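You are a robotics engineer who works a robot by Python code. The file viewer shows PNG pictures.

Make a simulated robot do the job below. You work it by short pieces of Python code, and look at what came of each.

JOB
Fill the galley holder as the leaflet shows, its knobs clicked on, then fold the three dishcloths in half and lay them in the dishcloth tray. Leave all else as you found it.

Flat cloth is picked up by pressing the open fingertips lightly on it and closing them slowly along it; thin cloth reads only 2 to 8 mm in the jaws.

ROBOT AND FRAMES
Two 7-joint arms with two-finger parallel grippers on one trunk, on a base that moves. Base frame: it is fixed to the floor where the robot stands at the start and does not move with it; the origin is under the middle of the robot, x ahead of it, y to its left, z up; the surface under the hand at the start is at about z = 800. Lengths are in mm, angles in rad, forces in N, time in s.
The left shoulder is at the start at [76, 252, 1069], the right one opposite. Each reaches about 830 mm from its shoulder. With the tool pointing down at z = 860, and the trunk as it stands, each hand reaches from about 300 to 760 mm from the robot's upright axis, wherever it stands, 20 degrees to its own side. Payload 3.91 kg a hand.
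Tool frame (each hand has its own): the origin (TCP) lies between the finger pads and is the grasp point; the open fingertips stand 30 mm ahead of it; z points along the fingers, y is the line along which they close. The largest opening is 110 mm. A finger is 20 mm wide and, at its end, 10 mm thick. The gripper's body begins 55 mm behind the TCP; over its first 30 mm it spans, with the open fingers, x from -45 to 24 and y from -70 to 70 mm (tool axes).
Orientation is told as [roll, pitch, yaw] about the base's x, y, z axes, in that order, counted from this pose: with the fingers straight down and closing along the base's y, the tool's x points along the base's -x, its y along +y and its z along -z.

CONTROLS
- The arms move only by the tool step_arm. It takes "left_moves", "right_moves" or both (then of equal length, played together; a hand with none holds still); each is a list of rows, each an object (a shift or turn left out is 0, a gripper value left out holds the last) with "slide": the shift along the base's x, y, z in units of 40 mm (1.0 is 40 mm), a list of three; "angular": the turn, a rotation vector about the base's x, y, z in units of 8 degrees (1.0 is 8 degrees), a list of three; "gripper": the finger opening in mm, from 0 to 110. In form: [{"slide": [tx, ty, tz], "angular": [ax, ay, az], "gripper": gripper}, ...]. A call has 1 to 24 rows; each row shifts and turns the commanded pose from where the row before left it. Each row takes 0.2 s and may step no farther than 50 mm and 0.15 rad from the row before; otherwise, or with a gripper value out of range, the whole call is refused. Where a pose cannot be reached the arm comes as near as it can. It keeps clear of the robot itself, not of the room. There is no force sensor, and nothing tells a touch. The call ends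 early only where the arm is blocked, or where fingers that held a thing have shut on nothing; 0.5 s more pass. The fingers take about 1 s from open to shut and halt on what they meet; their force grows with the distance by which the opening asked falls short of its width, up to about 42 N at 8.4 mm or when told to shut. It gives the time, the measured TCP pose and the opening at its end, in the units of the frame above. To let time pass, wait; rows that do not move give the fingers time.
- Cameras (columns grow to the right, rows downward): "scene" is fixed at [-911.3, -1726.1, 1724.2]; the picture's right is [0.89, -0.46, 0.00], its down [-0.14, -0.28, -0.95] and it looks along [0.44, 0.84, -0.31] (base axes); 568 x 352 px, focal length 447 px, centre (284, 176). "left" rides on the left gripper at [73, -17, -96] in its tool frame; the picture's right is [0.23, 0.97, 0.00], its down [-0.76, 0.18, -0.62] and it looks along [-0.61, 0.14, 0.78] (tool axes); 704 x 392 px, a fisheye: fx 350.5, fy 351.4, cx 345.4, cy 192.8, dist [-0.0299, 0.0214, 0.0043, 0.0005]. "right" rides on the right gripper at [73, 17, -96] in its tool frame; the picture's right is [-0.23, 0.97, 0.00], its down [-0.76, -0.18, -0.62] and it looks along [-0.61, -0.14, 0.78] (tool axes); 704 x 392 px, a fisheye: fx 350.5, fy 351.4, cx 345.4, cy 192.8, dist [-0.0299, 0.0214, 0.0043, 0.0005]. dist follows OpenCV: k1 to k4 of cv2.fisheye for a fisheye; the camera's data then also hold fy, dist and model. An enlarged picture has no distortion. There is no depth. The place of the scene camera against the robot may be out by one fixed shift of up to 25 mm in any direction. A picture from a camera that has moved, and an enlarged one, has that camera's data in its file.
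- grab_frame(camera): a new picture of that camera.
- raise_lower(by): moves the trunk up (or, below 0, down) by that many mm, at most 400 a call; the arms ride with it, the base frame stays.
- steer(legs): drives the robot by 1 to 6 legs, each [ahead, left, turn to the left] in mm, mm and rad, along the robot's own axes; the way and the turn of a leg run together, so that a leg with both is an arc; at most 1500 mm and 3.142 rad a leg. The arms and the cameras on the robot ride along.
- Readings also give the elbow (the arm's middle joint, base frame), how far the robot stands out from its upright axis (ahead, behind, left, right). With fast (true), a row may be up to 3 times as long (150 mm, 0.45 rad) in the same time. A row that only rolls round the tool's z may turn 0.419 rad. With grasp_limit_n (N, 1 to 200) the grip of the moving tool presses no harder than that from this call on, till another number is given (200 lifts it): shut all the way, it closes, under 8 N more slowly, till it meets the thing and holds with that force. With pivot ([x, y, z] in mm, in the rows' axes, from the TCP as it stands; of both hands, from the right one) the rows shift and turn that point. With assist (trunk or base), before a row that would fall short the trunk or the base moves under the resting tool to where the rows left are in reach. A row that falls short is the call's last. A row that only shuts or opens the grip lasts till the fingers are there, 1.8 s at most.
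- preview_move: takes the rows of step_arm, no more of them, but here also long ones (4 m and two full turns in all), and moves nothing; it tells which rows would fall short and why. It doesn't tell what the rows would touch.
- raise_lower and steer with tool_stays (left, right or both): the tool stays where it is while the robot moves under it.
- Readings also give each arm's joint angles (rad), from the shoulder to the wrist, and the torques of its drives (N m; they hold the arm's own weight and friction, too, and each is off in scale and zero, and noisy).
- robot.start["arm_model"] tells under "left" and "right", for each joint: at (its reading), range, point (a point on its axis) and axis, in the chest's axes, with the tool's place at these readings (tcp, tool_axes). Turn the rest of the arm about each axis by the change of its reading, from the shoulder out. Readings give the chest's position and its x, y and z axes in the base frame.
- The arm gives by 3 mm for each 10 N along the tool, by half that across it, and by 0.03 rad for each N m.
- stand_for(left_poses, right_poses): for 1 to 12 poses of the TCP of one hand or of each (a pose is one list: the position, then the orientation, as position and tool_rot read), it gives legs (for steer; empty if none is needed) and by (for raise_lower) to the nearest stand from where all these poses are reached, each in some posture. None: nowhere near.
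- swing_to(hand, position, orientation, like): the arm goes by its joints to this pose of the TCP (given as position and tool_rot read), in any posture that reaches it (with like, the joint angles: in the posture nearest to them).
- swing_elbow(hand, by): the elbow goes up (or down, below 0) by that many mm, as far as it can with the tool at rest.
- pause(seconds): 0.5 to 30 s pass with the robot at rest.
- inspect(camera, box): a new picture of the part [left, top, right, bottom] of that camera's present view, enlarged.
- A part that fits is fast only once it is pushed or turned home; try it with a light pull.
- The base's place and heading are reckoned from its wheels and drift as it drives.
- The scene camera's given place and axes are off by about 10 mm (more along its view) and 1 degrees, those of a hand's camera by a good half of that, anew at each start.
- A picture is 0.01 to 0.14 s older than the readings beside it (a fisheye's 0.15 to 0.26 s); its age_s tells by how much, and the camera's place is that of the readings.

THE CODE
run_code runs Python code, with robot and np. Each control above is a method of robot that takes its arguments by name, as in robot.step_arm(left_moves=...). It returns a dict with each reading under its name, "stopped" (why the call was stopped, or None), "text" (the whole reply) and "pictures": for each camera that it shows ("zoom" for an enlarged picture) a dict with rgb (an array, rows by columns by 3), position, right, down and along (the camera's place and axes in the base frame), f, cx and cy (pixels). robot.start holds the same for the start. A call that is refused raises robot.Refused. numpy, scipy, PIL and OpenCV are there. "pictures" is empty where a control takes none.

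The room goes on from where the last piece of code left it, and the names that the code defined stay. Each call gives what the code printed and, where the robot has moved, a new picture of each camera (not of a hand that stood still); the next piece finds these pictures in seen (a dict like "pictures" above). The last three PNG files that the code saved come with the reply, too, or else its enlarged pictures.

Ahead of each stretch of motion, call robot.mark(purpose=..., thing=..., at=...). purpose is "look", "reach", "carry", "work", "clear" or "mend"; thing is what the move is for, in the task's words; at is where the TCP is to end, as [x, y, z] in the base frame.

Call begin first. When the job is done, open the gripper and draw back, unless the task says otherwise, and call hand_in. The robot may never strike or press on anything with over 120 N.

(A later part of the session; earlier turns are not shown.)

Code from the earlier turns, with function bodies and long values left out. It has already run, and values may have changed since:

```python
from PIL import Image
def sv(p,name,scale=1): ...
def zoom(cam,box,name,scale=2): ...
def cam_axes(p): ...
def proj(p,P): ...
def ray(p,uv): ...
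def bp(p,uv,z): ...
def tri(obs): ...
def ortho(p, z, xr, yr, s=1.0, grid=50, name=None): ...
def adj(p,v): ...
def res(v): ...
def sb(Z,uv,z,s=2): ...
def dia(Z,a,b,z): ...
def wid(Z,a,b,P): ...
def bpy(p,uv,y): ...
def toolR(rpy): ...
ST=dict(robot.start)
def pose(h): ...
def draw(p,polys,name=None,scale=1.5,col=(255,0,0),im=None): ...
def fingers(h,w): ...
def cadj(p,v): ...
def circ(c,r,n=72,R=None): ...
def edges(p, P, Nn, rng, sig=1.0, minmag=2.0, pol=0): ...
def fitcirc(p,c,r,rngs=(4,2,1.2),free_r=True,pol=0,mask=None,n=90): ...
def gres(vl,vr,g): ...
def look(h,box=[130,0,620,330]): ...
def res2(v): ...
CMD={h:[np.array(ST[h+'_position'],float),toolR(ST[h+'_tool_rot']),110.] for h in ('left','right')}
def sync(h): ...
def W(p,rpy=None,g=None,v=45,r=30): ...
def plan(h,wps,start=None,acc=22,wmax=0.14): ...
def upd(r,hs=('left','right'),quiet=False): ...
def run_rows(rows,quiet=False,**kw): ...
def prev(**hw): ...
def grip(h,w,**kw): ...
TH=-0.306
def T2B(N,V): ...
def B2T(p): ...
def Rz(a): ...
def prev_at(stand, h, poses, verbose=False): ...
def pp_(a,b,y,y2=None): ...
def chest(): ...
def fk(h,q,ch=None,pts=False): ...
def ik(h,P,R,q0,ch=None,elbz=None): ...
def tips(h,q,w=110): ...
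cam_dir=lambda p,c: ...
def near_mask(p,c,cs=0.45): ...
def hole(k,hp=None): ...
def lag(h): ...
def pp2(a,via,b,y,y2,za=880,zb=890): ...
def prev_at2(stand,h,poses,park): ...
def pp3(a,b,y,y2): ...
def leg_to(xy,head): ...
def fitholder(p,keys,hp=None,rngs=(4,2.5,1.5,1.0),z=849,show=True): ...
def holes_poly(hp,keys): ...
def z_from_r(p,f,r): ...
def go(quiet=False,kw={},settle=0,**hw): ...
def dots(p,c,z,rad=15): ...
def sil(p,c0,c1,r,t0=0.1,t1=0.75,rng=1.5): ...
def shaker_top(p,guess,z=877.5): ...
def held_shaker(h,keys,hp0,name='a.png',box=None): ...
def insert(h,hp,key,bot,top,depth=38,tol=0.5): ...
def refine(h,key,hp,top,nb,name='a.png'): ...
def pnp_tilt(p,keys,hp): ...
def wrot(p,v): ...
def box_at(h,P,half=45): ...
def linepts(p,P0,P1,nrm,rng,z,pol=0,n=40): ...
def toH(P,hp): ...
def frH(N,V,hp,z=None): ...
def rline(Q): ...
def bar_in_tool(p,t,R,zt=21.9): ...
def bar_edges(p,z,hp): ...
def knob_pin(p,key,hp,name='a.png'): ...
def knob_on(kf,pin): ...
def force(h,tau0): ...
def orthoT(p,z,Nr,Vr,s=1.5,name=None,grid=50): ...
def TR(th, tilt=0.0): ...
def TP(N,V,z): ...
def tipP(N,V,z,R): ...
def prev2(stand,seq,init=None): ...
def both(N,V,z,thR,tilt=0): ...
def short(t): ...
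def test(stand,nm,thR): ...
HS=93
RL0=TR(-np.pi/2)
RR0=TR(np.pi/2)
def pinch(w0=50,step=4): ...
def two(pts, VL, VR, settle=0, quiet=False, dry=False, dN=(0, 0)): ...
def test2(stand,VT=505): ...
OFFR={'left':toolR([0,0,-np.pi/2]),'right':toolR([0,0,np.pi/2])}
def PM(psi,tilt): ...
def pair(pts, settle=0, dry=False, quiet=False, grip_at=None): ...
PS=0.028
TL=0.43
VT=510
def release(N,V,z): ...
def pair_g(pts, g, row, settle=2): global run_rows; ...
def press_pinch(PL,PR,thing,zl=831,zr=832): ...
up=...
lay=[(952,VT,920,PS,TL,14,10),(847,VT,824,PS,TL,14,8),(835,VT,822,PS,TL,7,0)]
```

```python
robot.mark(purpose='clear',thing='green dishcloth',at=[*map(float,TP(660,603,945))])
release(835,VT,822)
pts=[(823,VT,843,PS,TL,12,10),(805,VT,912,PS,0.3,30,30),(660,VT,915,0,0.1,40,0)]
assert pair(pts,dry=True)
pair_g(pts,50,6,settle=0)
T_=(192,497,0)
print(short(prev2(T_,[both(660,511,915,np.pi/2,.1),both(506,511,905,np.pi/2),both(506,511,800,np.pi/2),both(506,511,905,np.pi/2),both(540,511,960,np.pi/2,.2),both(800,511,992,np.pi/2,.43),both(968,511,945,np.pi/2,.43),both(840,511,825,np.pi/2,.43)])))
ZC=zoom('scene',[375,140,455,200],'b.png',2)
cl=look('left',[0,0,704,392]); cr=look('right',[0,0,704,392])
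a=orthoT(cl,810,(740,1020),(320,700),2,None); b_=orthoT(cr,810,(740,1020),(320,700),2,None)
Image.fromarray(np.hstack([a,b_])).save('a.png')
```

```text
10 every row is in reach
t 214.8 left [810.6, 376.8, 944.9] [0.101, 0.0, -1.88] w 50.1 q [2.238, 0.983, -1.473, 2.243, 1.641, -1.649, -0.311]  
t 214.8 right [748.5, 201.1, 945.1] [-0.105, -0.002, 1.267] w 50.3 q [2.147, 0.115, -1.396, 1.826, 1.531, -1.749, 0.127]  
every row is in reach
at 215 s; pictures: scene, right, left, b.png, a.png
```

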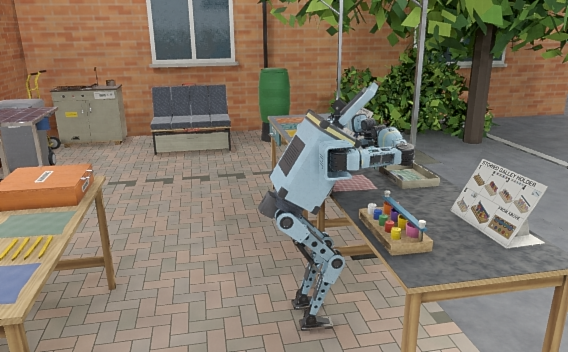

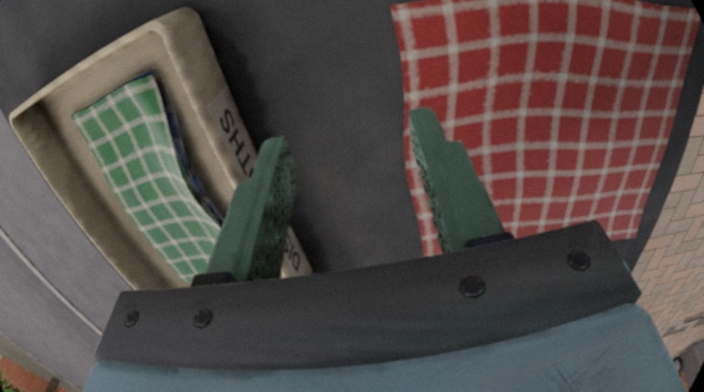

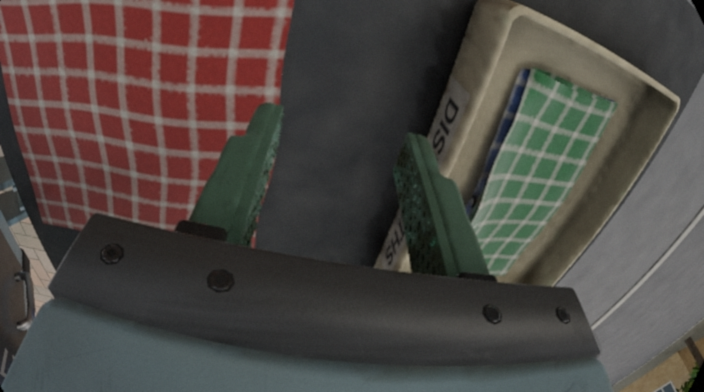

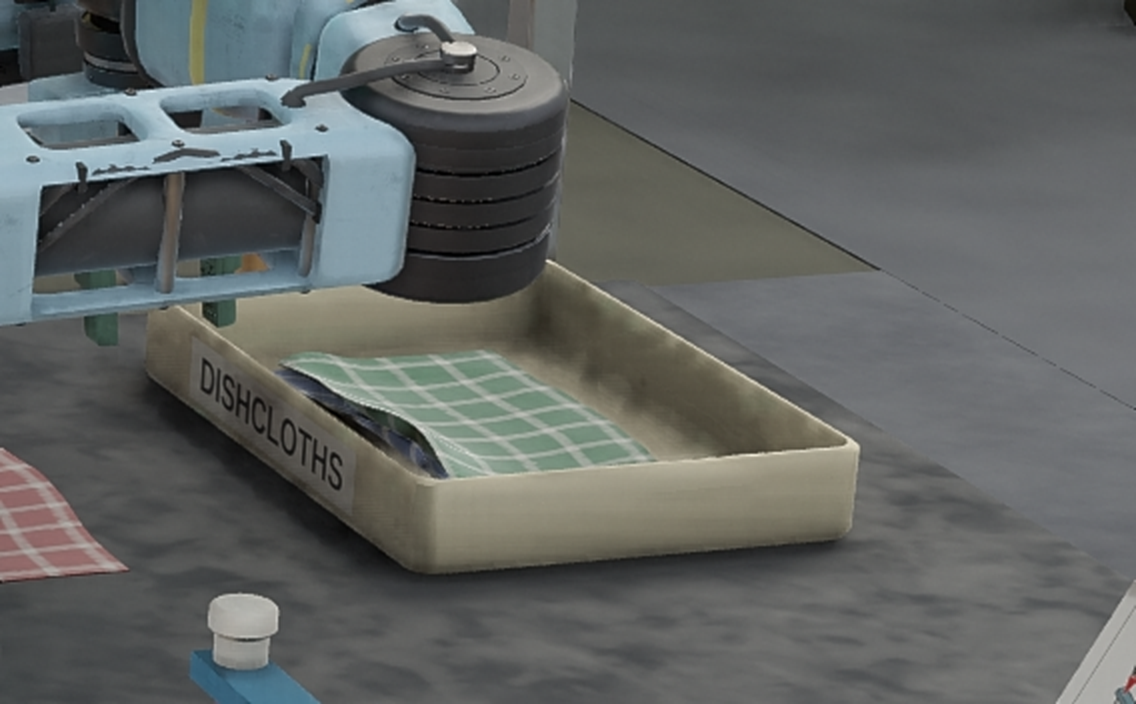

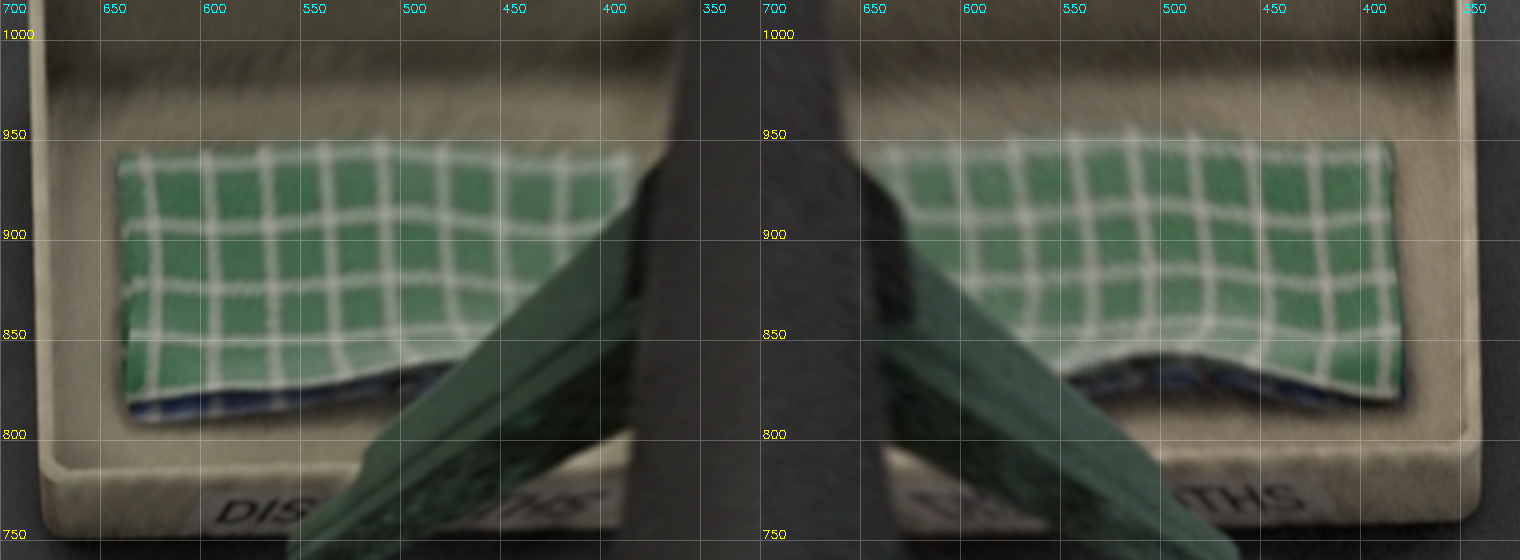

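```python
T_=(198,505,0)
print(short(prev2(T_,[both(660,511,915,np.pi/2,.1),both(506,511,905,np.pi/2),both(506,511,800,np.pi/2),both(506,511,905,np.pi/2),both(540,511,960,np.pi/2,.2),both(800,511,992,np.pi/2,.43),both(976,511,945,np.pi/2,.48),both(847,511,825,np.pi/2,.43)])))
leg=leg_to(T2B(T_[0],T_[1]),TH+T_[2]); print(leg)
robot.mark(purpose='reach',thing='red dishcloth',at=[*map(float,TP(506,604,833))])
r=robot.steer(legs=[leg],tool_stays='both'); upd(r); print(B2T(r['robot x, y, heading'][:2]),r['robot x, y, heading'][2]-TH)
sync('left'); sync('right')
N,V=506,511
wl=[W(TP(N,V+HS,935),RL0)]; wr=[W(TP(N,V-HS,935),RR0)]
prev(left=wl+[W(TP(N,V+HS,828))],right=wr+[W(TP(N,V-HS,828))])
go(left=wl,right=wr,settle=2)
cl=look('left',[0,0,704,392]); cr=look('right',[0,0,704,392])
a=orthoT(cl,801,(340,680),(330,700),2,None); b_=orthoT(cr,801,(340,680),(330,700),2,None)
Image.fromarray(np.hstack([a,b_])).save('a.png')
```

```text
every row is in reach
[-41.305867080304246, 133.9733744349171, -0.0020000000000000018]
t 220.6 left [809.1, 376.0, 944.8] [0.1, 0.0, -1.883] w 50.1 q [2.232, 0.607, -1.492, 2.03, 1.614, -1.642, -0.152] STOP: stopped in leg 1: the robot was blocked (the scanner: something stands in the base's way); the commanded pose is now the measured one
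t 220.6 right [747.2, 200.4, 945.0] [-0.105, 0.0, 1.265] w 50.3 q [2.121, 0.442, -1.367, 1.974, 1.541, -1.754, -0.052] STOP: stopped in leg 1: the robot was blocked (the scanner: something stands in the base's way); the commanded pose is now the measured one
[204.0181613  483.52124034] -0.0030000000000000027
{'left': 7, 'right': 7} every row is in reach
t 222.1 left [664.5, 423.8, 934.9] [0.0, 0.0, -1.875] w 50.1 q [2.231, 0.628, -1.456, 2.475, 1.765, -1.613, 0.288]  
t 222.1 right [607.7, 245.7, 935.2] [-0.004, -0.004, 1.267] w 50.3 q [2.143, 0.415, -1.389, 2.372, 1.717, -1.688, 0.394]
at 222 s; pictures: scene, right, left, a.png
```

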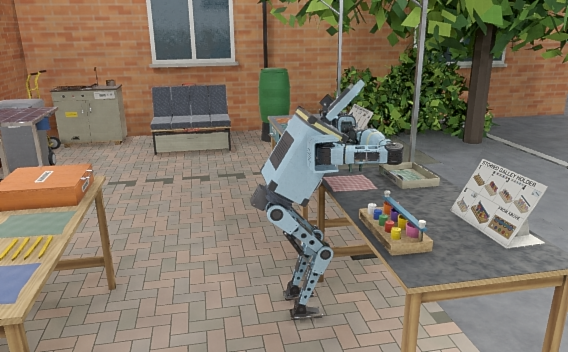

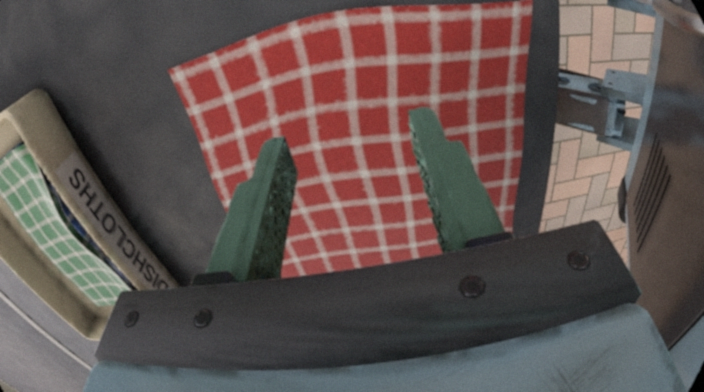

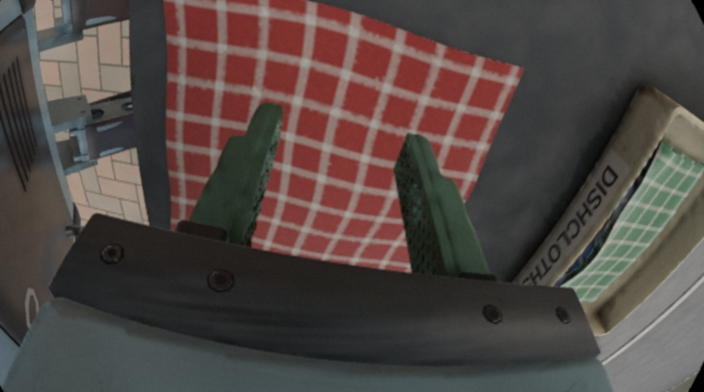

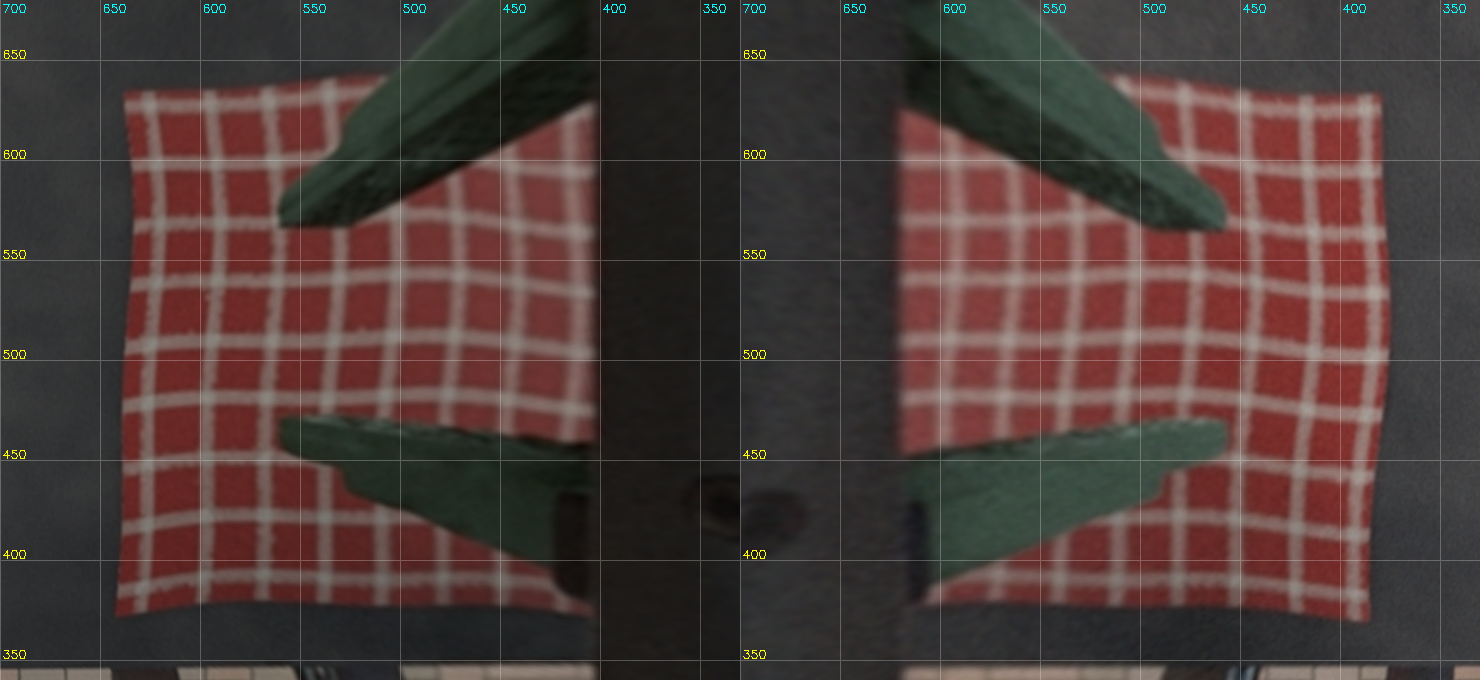

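```python
cur=ST['robot x, y, heading']; S_=(*B2T(cur[:2]),cur[2]-TH)
txt=short(prev2(S_,[both(505,508.5,800,np.pi/2),both(505,508.5,905,np.pi/2),both(540,508.5,960,np.pi/2,.15),both(700,510,992,np.pi/2,.35),both(810,510,992,np.pi/2,.43),both(974,510,945,np.pi/2,.48),both(847,510,825,np.pi/2,.43)])); print(txt)
assert txt.startswith('every')
press_pinch((506.5,601.5),(503.5,415.5),'red dishcloth')
sv(look('left',[130,0,570,300]),'a.png'); sv(look('right',[130,0,570,300]),'c.png')
```

```text
every row is in reach
z short {'left': np.float64(1.4), 'right': np.float64(1.5)} [598.0, -63.8, 1021.2]
t 229.3 left [663.8, 420.8, 832.5] [-0.004, 0.005, -1.876] w 0.0 q [2.023, 0.614, -1.674, 2.468, 1.398, -1.539, 0.29]  
t 229.3 right [604.7, 245.3, 833.2] [-0.004, -0.001, 1.265] w 2.1 q [1.97, 0.429, -1.618, 2.384, 1.389, -1.597, 0.384]
at 229 s; pictures: scene, right, left, a.png, c.png
```

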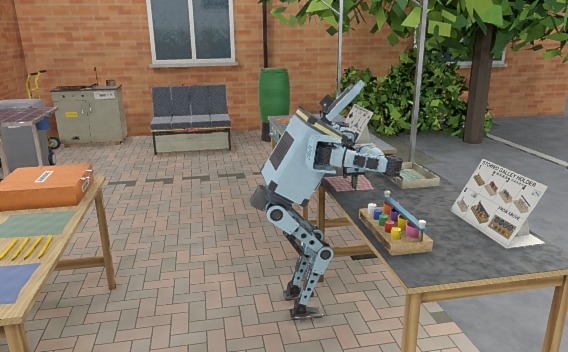

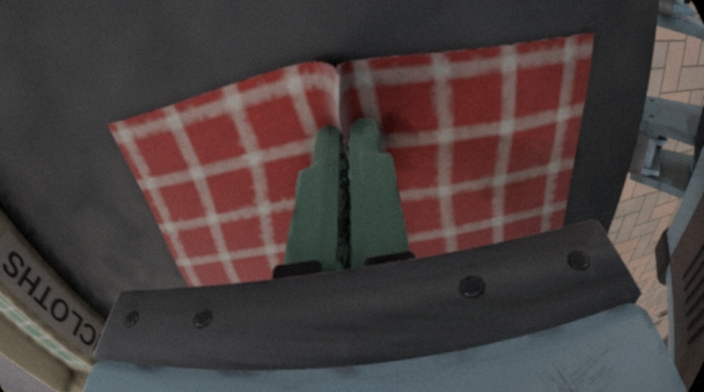

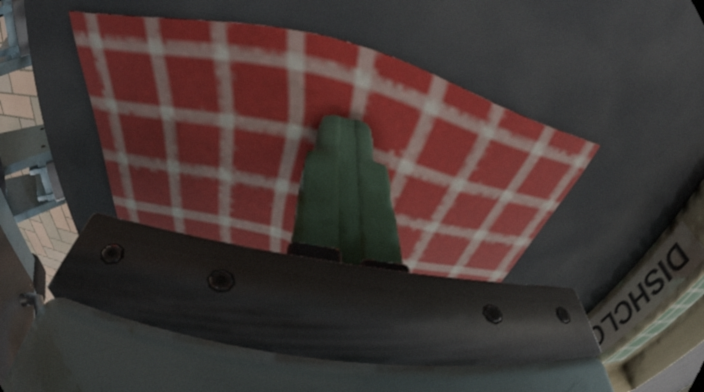

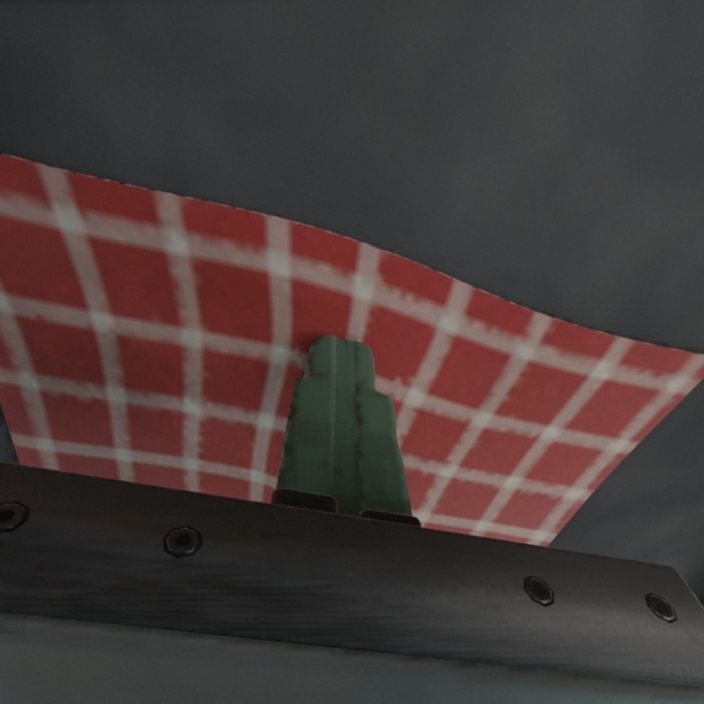

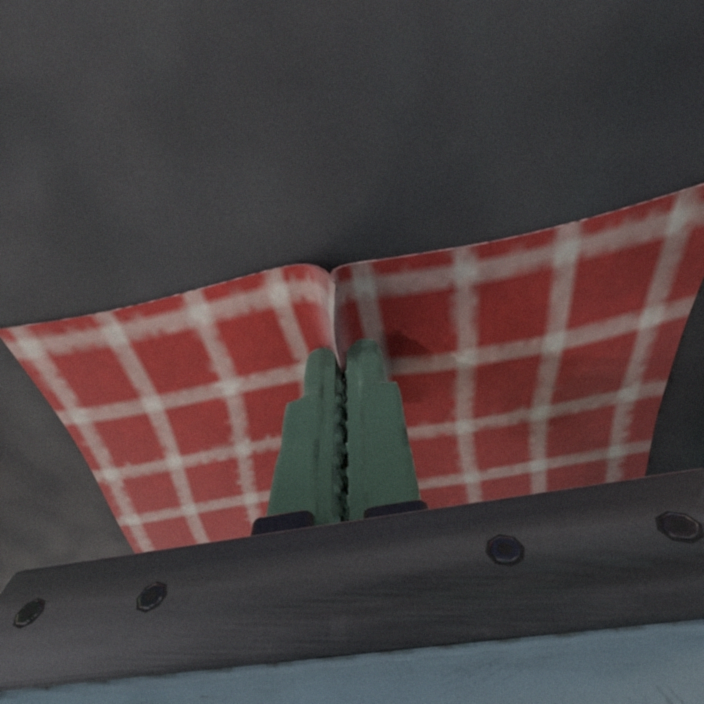

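```python
robot.mark(purpose='mend',thing='red dishcloth',at=[*map(float,CMD['left'][0])])
c=CMD['left'][0].copy()
run_rows({'left':[{'slide':[0,0,8/40]},{'slide':[0,0,8/40],'gripper':50.},{'slide':[0,0,0]},{'slide':[0,0,0]}]})
CMD['left'][0]=c+[0,0,16]; CMD['left'][2]=50.
cl=look('left',[0,0,704,392]); cr=look('right',[0,0,704,392])
a=orthoT(cl,801,(340,680),(330,700),2,None); b_=orthoT(cr,801,(340,680),(330,700),2,None)
Image.fromarray(np.hstack([a,b_])).save('a.png')
ZC=zoom('scene',[320,165,390,205],'b.png',2)
print(B2T(pose('left')[0]),B2T(pose('right')[0]))
```

```text
t 230.2 left [664.3, 420.5, 847.4] [-0.004, 0.004, -1.876] w 50.1 q [2.051, 0.614, -1.637, 2.475, 1.45, -1.553, 0.293]  
[506.76641943 601.08446672] [502.7135189  416.06886198]
at 230 s; pictures: scene, left, a.png, b.png
```

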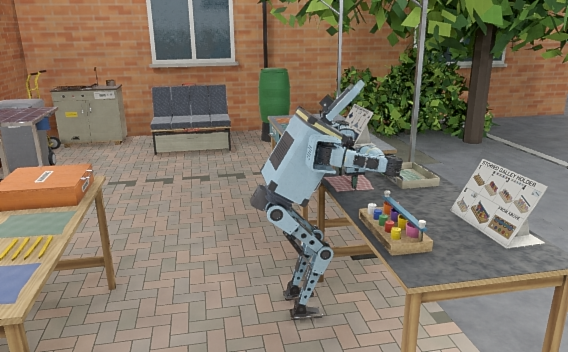

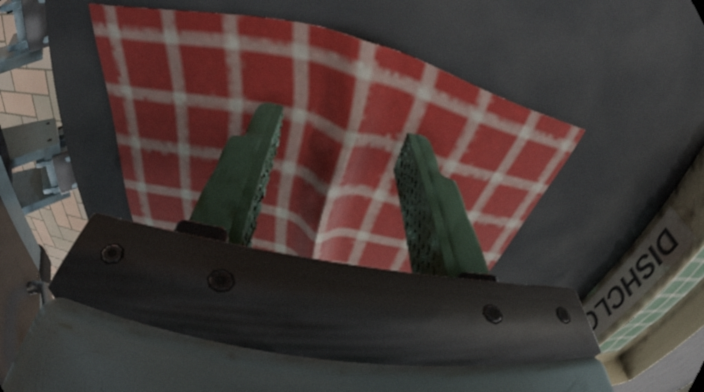

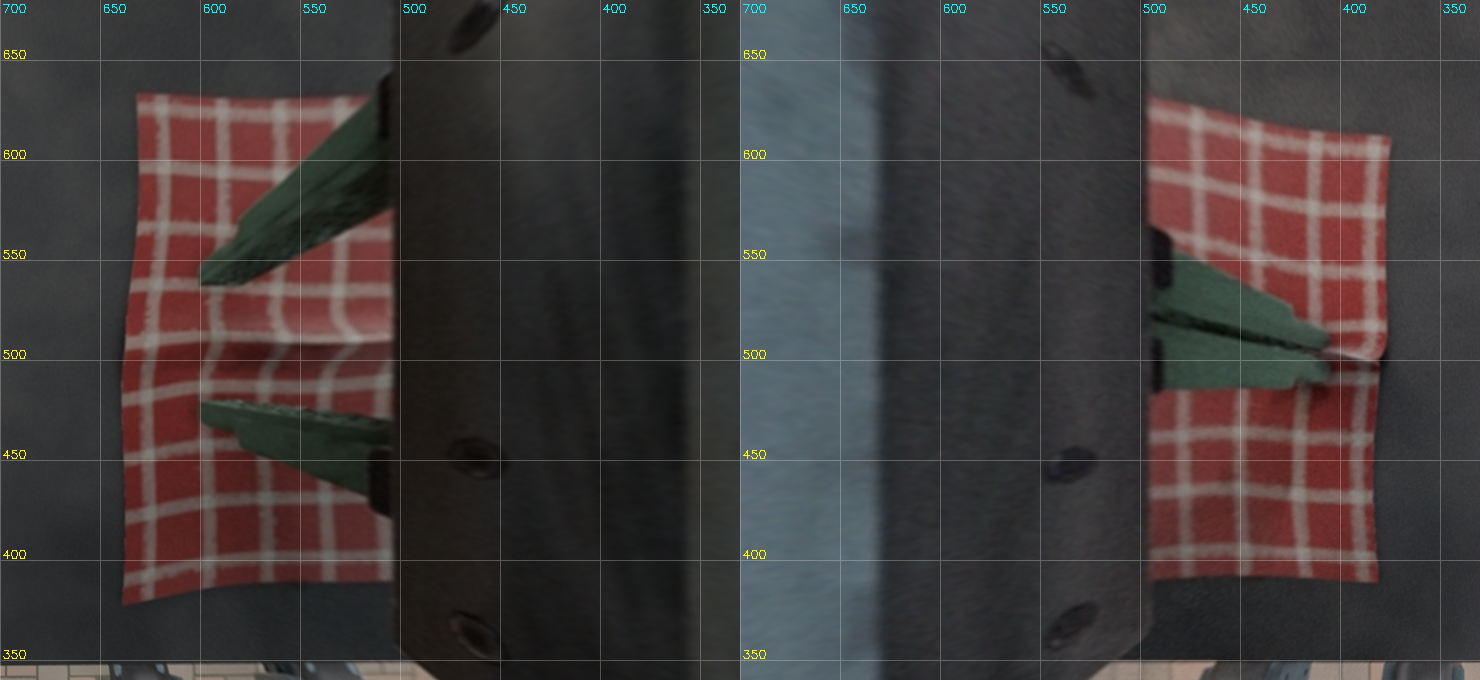

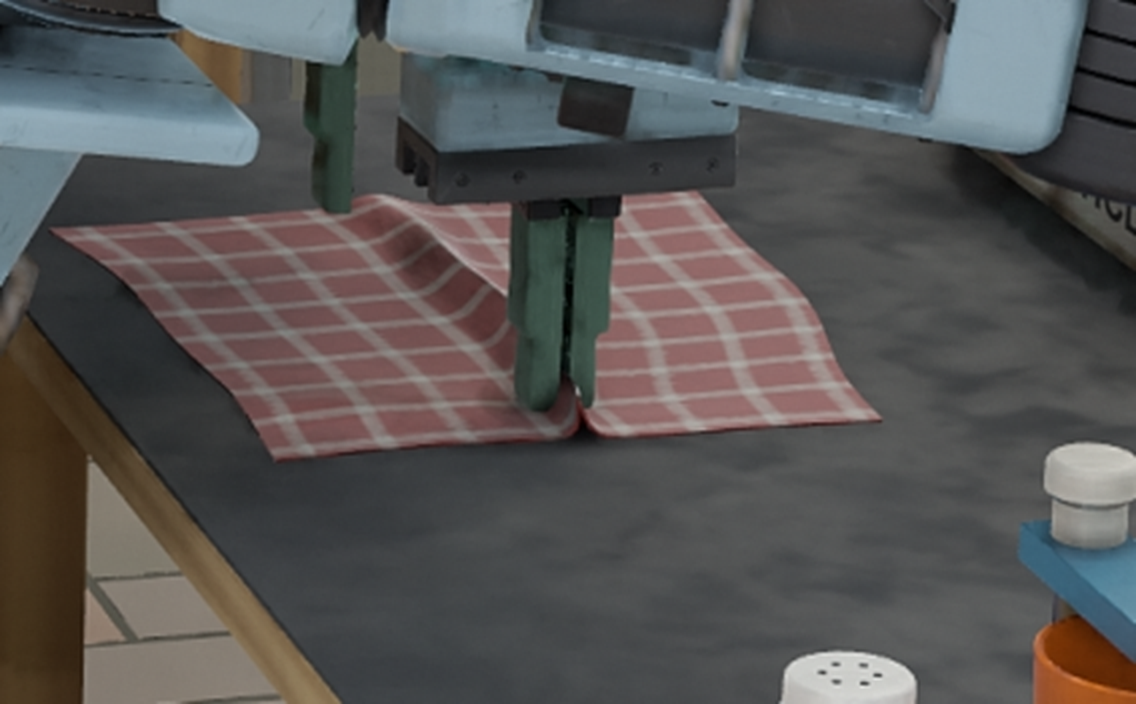

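```python
go(left=[W(TP(508.5,599,838),v=8,r=0),W(TP(508.5,599,830.5),v=4)],settle=1)
print('z short',pose('left')[0][2]-830.5)
robot.mark(purpose='work',thing='red dishcloth',at=[*map(float,CMD['left'][0])])
run_rows({'left':[{'gripper':float(w)} for w in (45,40,35,30,25,20,15,10,0)]+[{'slide':[0,0,0]}]}); CMD['left'][2]=0
print(ST['right_grip_width'])
sv(look('left',[130,0,570,300]),'a.png')
ZC=zoom('scene',[320,165,390,205],'b.png',2)
```

```text
t 231.3 left [665.2, 417.9, 832.5] [0.0, 0.006, -1.876] w 50.1 q [2.018, 0.606, -1.667, 2.457, 1.396, -1.545, 0.288]  
z short 2.0
t 239.9 left [665.5, 417.9, 832.4] [-0.002, -0.001, -1.88] w 2.5 q [2.016, 0.613, -1.665, 2.459, 1.395, -1.539, 0.281]  
2.1
at 240 s; pictures: scene, left, a.png, b.png
```

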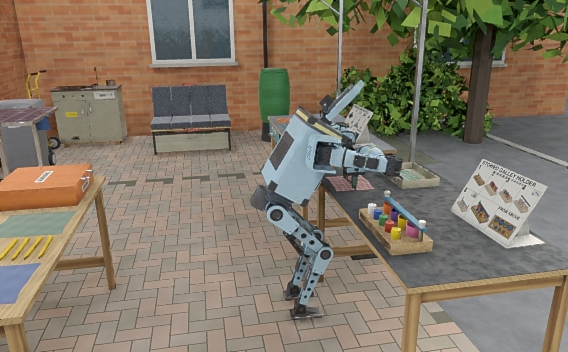

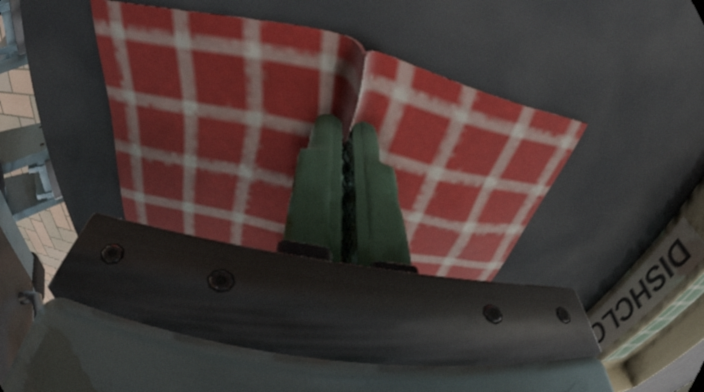

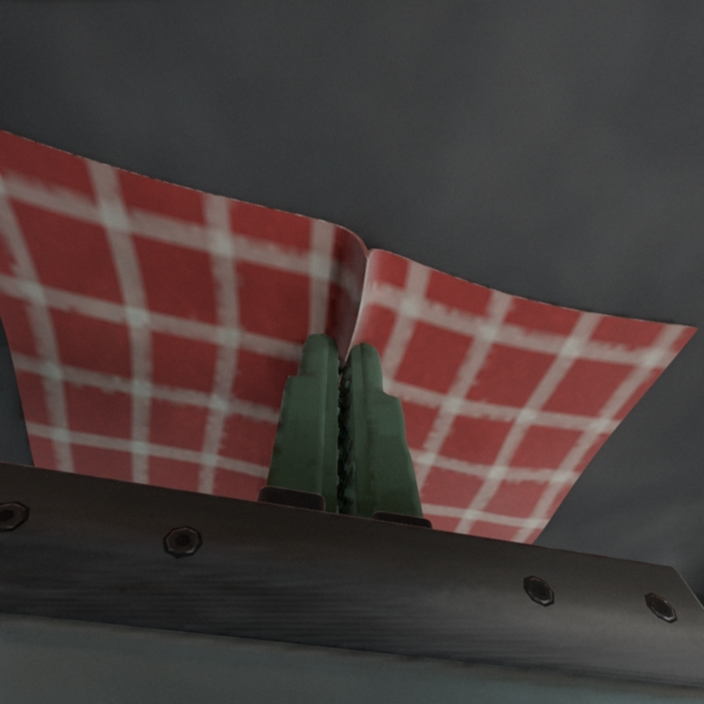

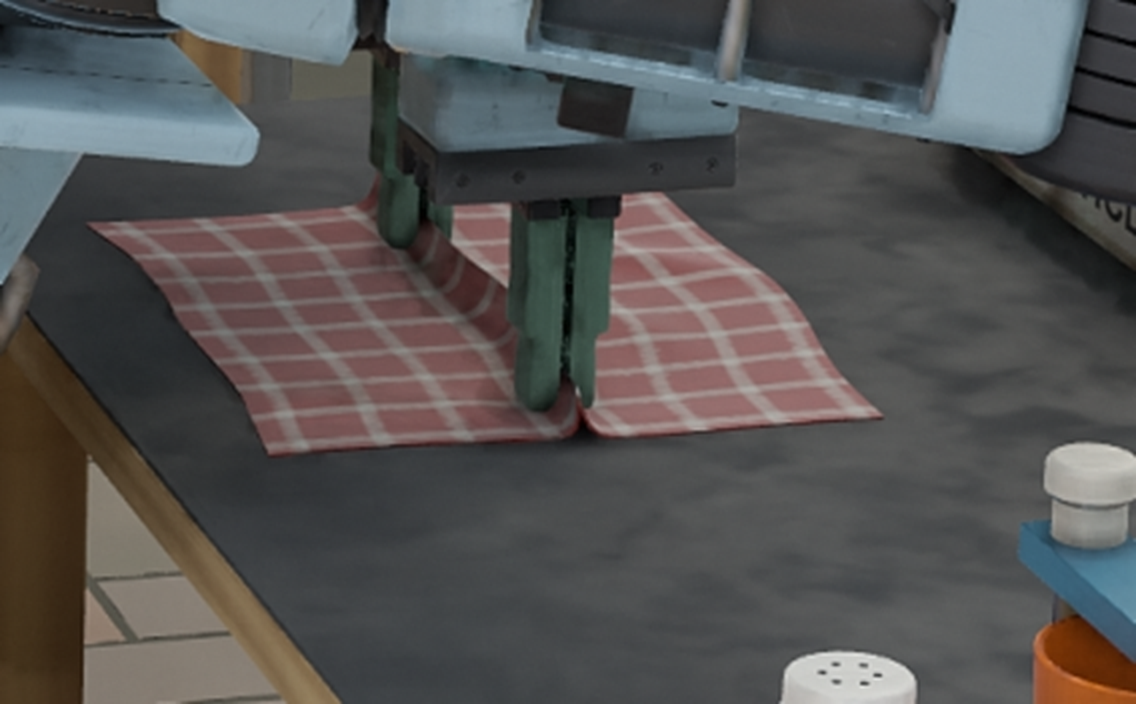

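```python
robot.mark(purpose='carry',thing='red dishcloth',at=[*map(float,TP(832,603,853))])
P2=0.04
up=[(506,507,830,0,0,12,0),(506,507,905,0,0.02,22,30),(545,507,962,0,0.15,26,40),(700,509,994,P2,0.35,34,50),(830,509,996,P2,TL,34,40),(972,509,944,P2,0.46,24,0)]
lay=[(960,509,920,P2,0.46,14,10),(856,509,829,P2,TL,14,8),(844,509,827,P2,TL,7,0)]
assert pair(up+lay,dry=True)
pair(up,settle=2)
sv(look('left',[130,0,570,300]),'a.png'); sv(look('right',[130,0,570,300]),'c.png')
ZC=zoom('scene',[375,140,455,200],'b.png',2)
```

```text
38 every row is in reach
t 245.2 left [1094.0, 283.5, 971.4] [0.459, 0.003, -1.833] w 2.5 q [2.229, 0.145, -1.522, 0.782, 1.302, -1.335, -0.869]  
t 245.2 right [1041.1, 108.1, 970.4] [-0.457, -0.002, 1.305] w 2.1 q [2.208, 0.0, -1.45, 0.618, 1.271, -1.323, -0.979]  
t 245.7 left [1094.0, 283.8, 971.5] [0.461, 0.003, -1.833] w 2.5 q [2.229, 0.147, -1.524, 0.785, 1.302, -1.333, -0.866]  
t 245.7 right [1041.0, 108.2, 970.3] [-0.457, -0.002, 1.304] w 2.1 q [2.208, 0.002, -1.45, 0.62, 1.271, -1.323, -0.977]
at 246 s; pictures: scene, right, left, a.png, c.png, b.png
```

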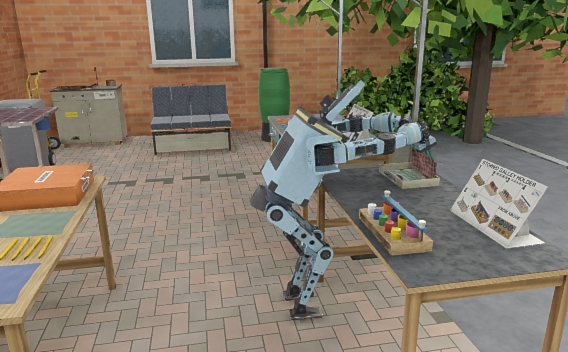

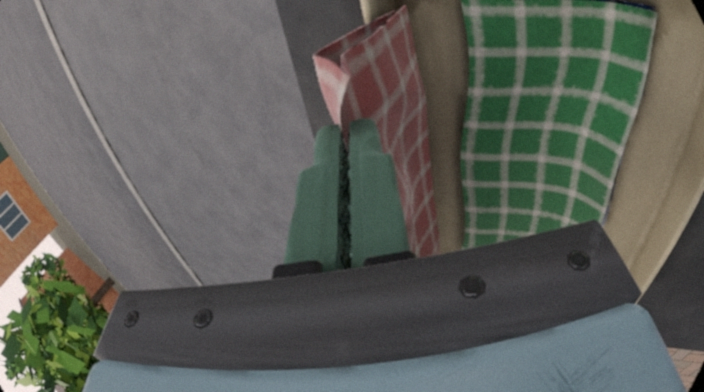

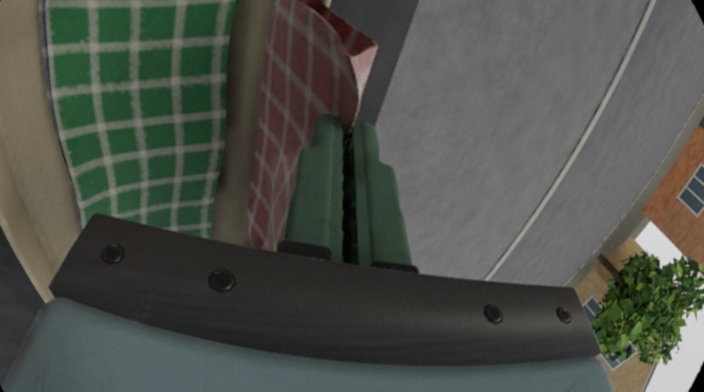

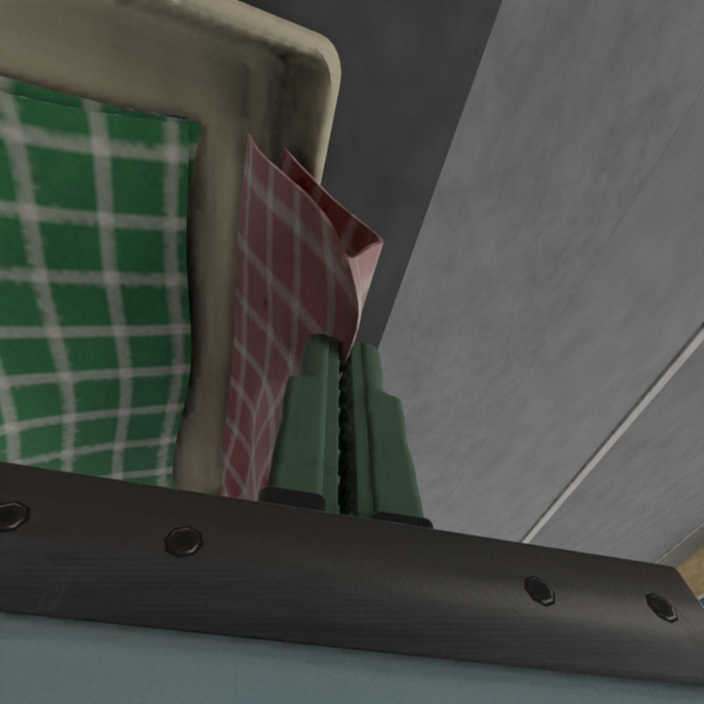

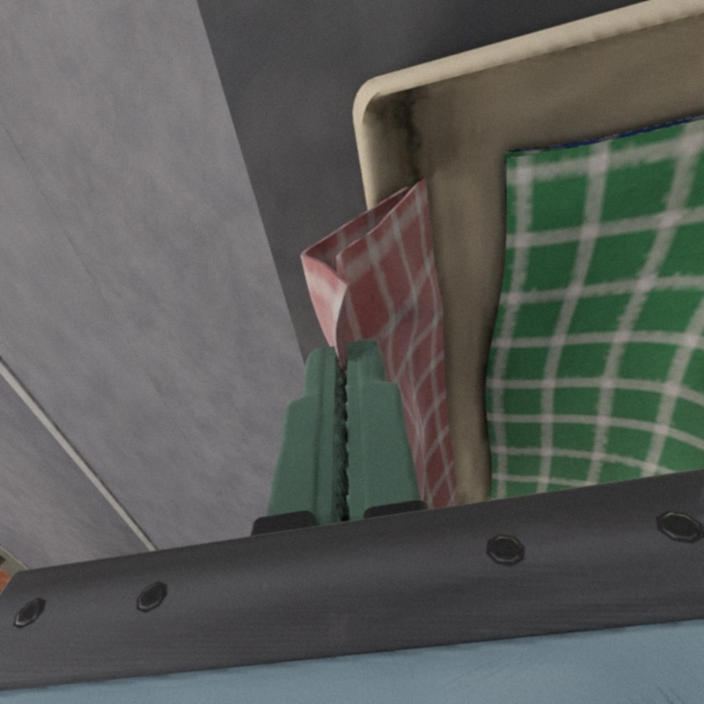

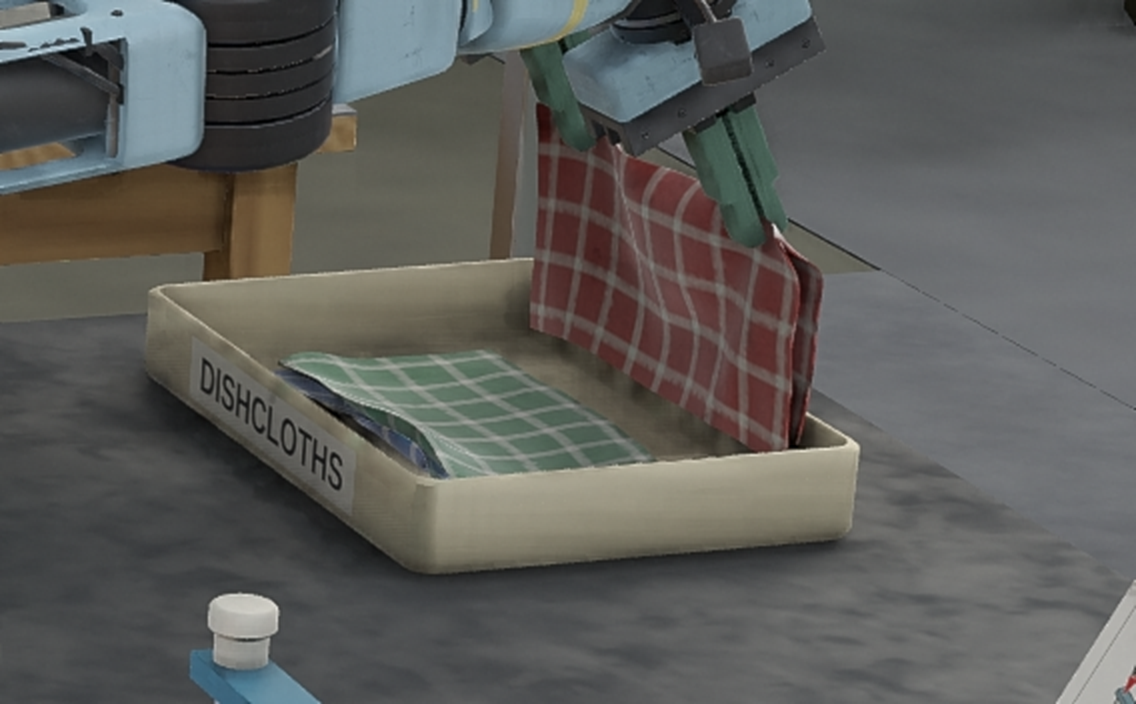

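```python
pair(lay,settle=2)
for h in('left','right'): print(h,np.round(pose(h)[0]-CMD[h][0],1))
sv(look('left',[130,0,570,300]),'a.png'); sv(look('right',[130,0,570,300]),'c.png')
ZC=zoom('scene',[375,140,455,200],'b.png',2)
```

```text
t 249.5 left [973.3, 322.9, 853.7] [0.431, -0.002, -1.838] w 2.5 q [2.075, 0.469, -1.632, 1.578, 1.122, -1.321, -0.351]  
t 249.5 right [920.0, 146.3, 853.0] [-0.431, 0.0, 1.302] w 2.1 q [2.046, 0.347, -1.592, 1.496, 1.105, -1.335, -0.4]  
left [ 0.6  0.7 -0.9]
right [ 0.6 -0.2 -0.9]
at 250 s; pictures: scene, right, left, a.png, c.png, b.png
```

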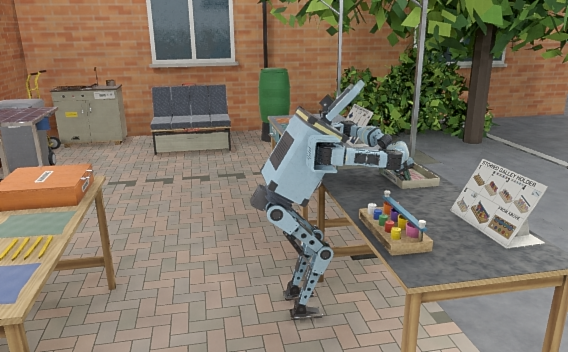

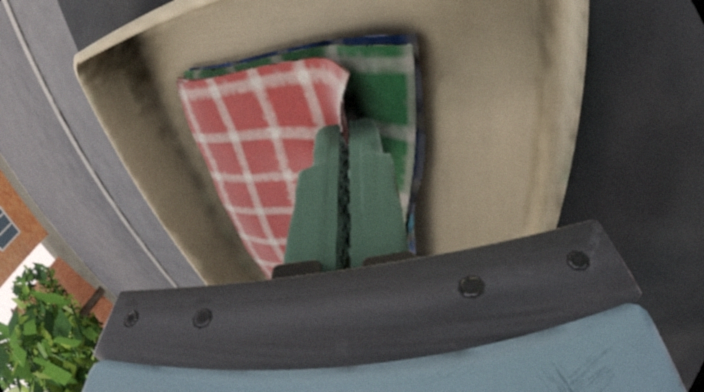

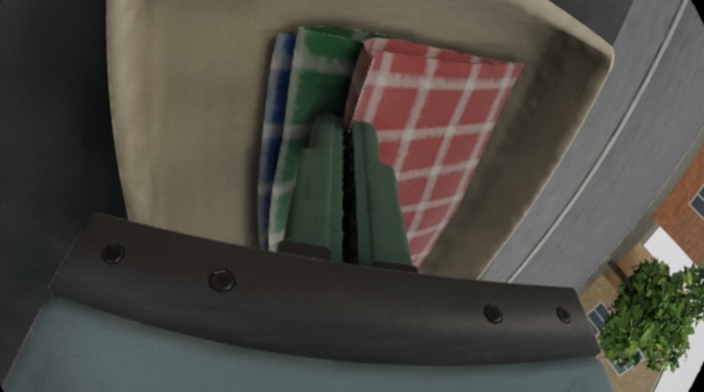

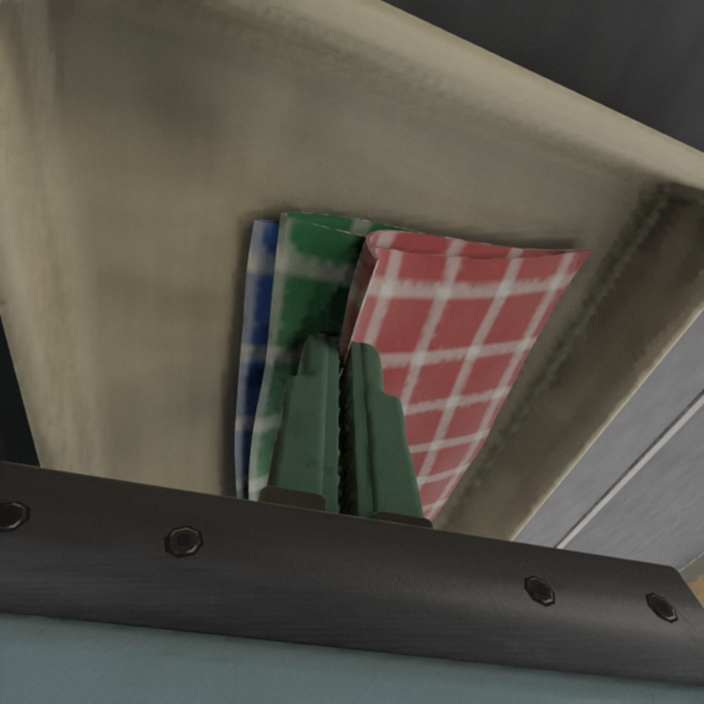

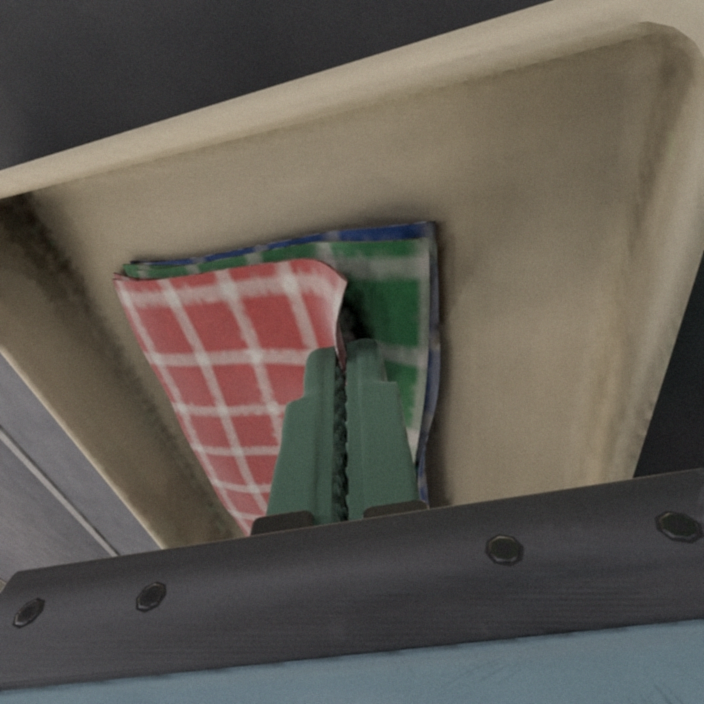

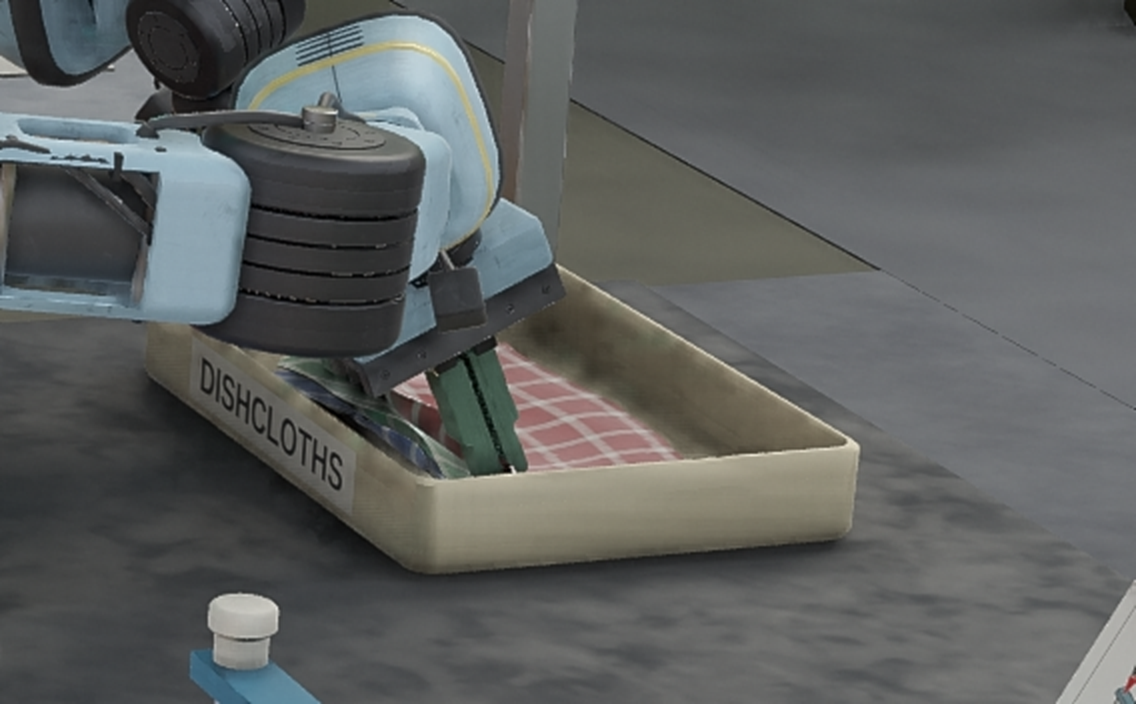

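```python
robot.mark(purpose='clear',thing='red dishcloth',at=[*map(float,TP(660,602,990))])
release(844,509,827)
pts=[(834,509,852,P2,TL,12,10),(812,509,920,P2,0.32,30,30),(660,509,960,0.02,0.2,40,0)]
assert pair(pts,dry=True)
pair_g(pts,90,6,settle=2)
cl=look('left',[0,0,704,392]); cr=look('right',[0,0,704,392])
a=orthoT(cl,815,(740,1020),(320,700),2,None); b_=orthoT(cr,815,(740,1020),(320,700),2,None)
Image.fromarray(np.hstack([a,b_])).save('a.png')
ZC=zoom('scene',[378,155,446,197],'b.png',2)
ZD=zoom('scene',[350,183,450,260],'c.png',2)
```

```text
10 every row is in reach
t 253.2 left [805.9, 376.2, 989.2] [0.199, 0.002, -1.853] w 89.7 q [2.304, 0.606, -1.436, 2.07, 1.616, -1.693, -0.082]  
t 253.2 right [749.0, 201.0, 989.0] [-0.201, 0.0, 1.29] w 89.5 q [2.258, 0.447, -1.389, 1.997, 1.578, -1.731, -0.051]
at 253 s; pictures: scene, right, left, a.png, b.png, c.png
```

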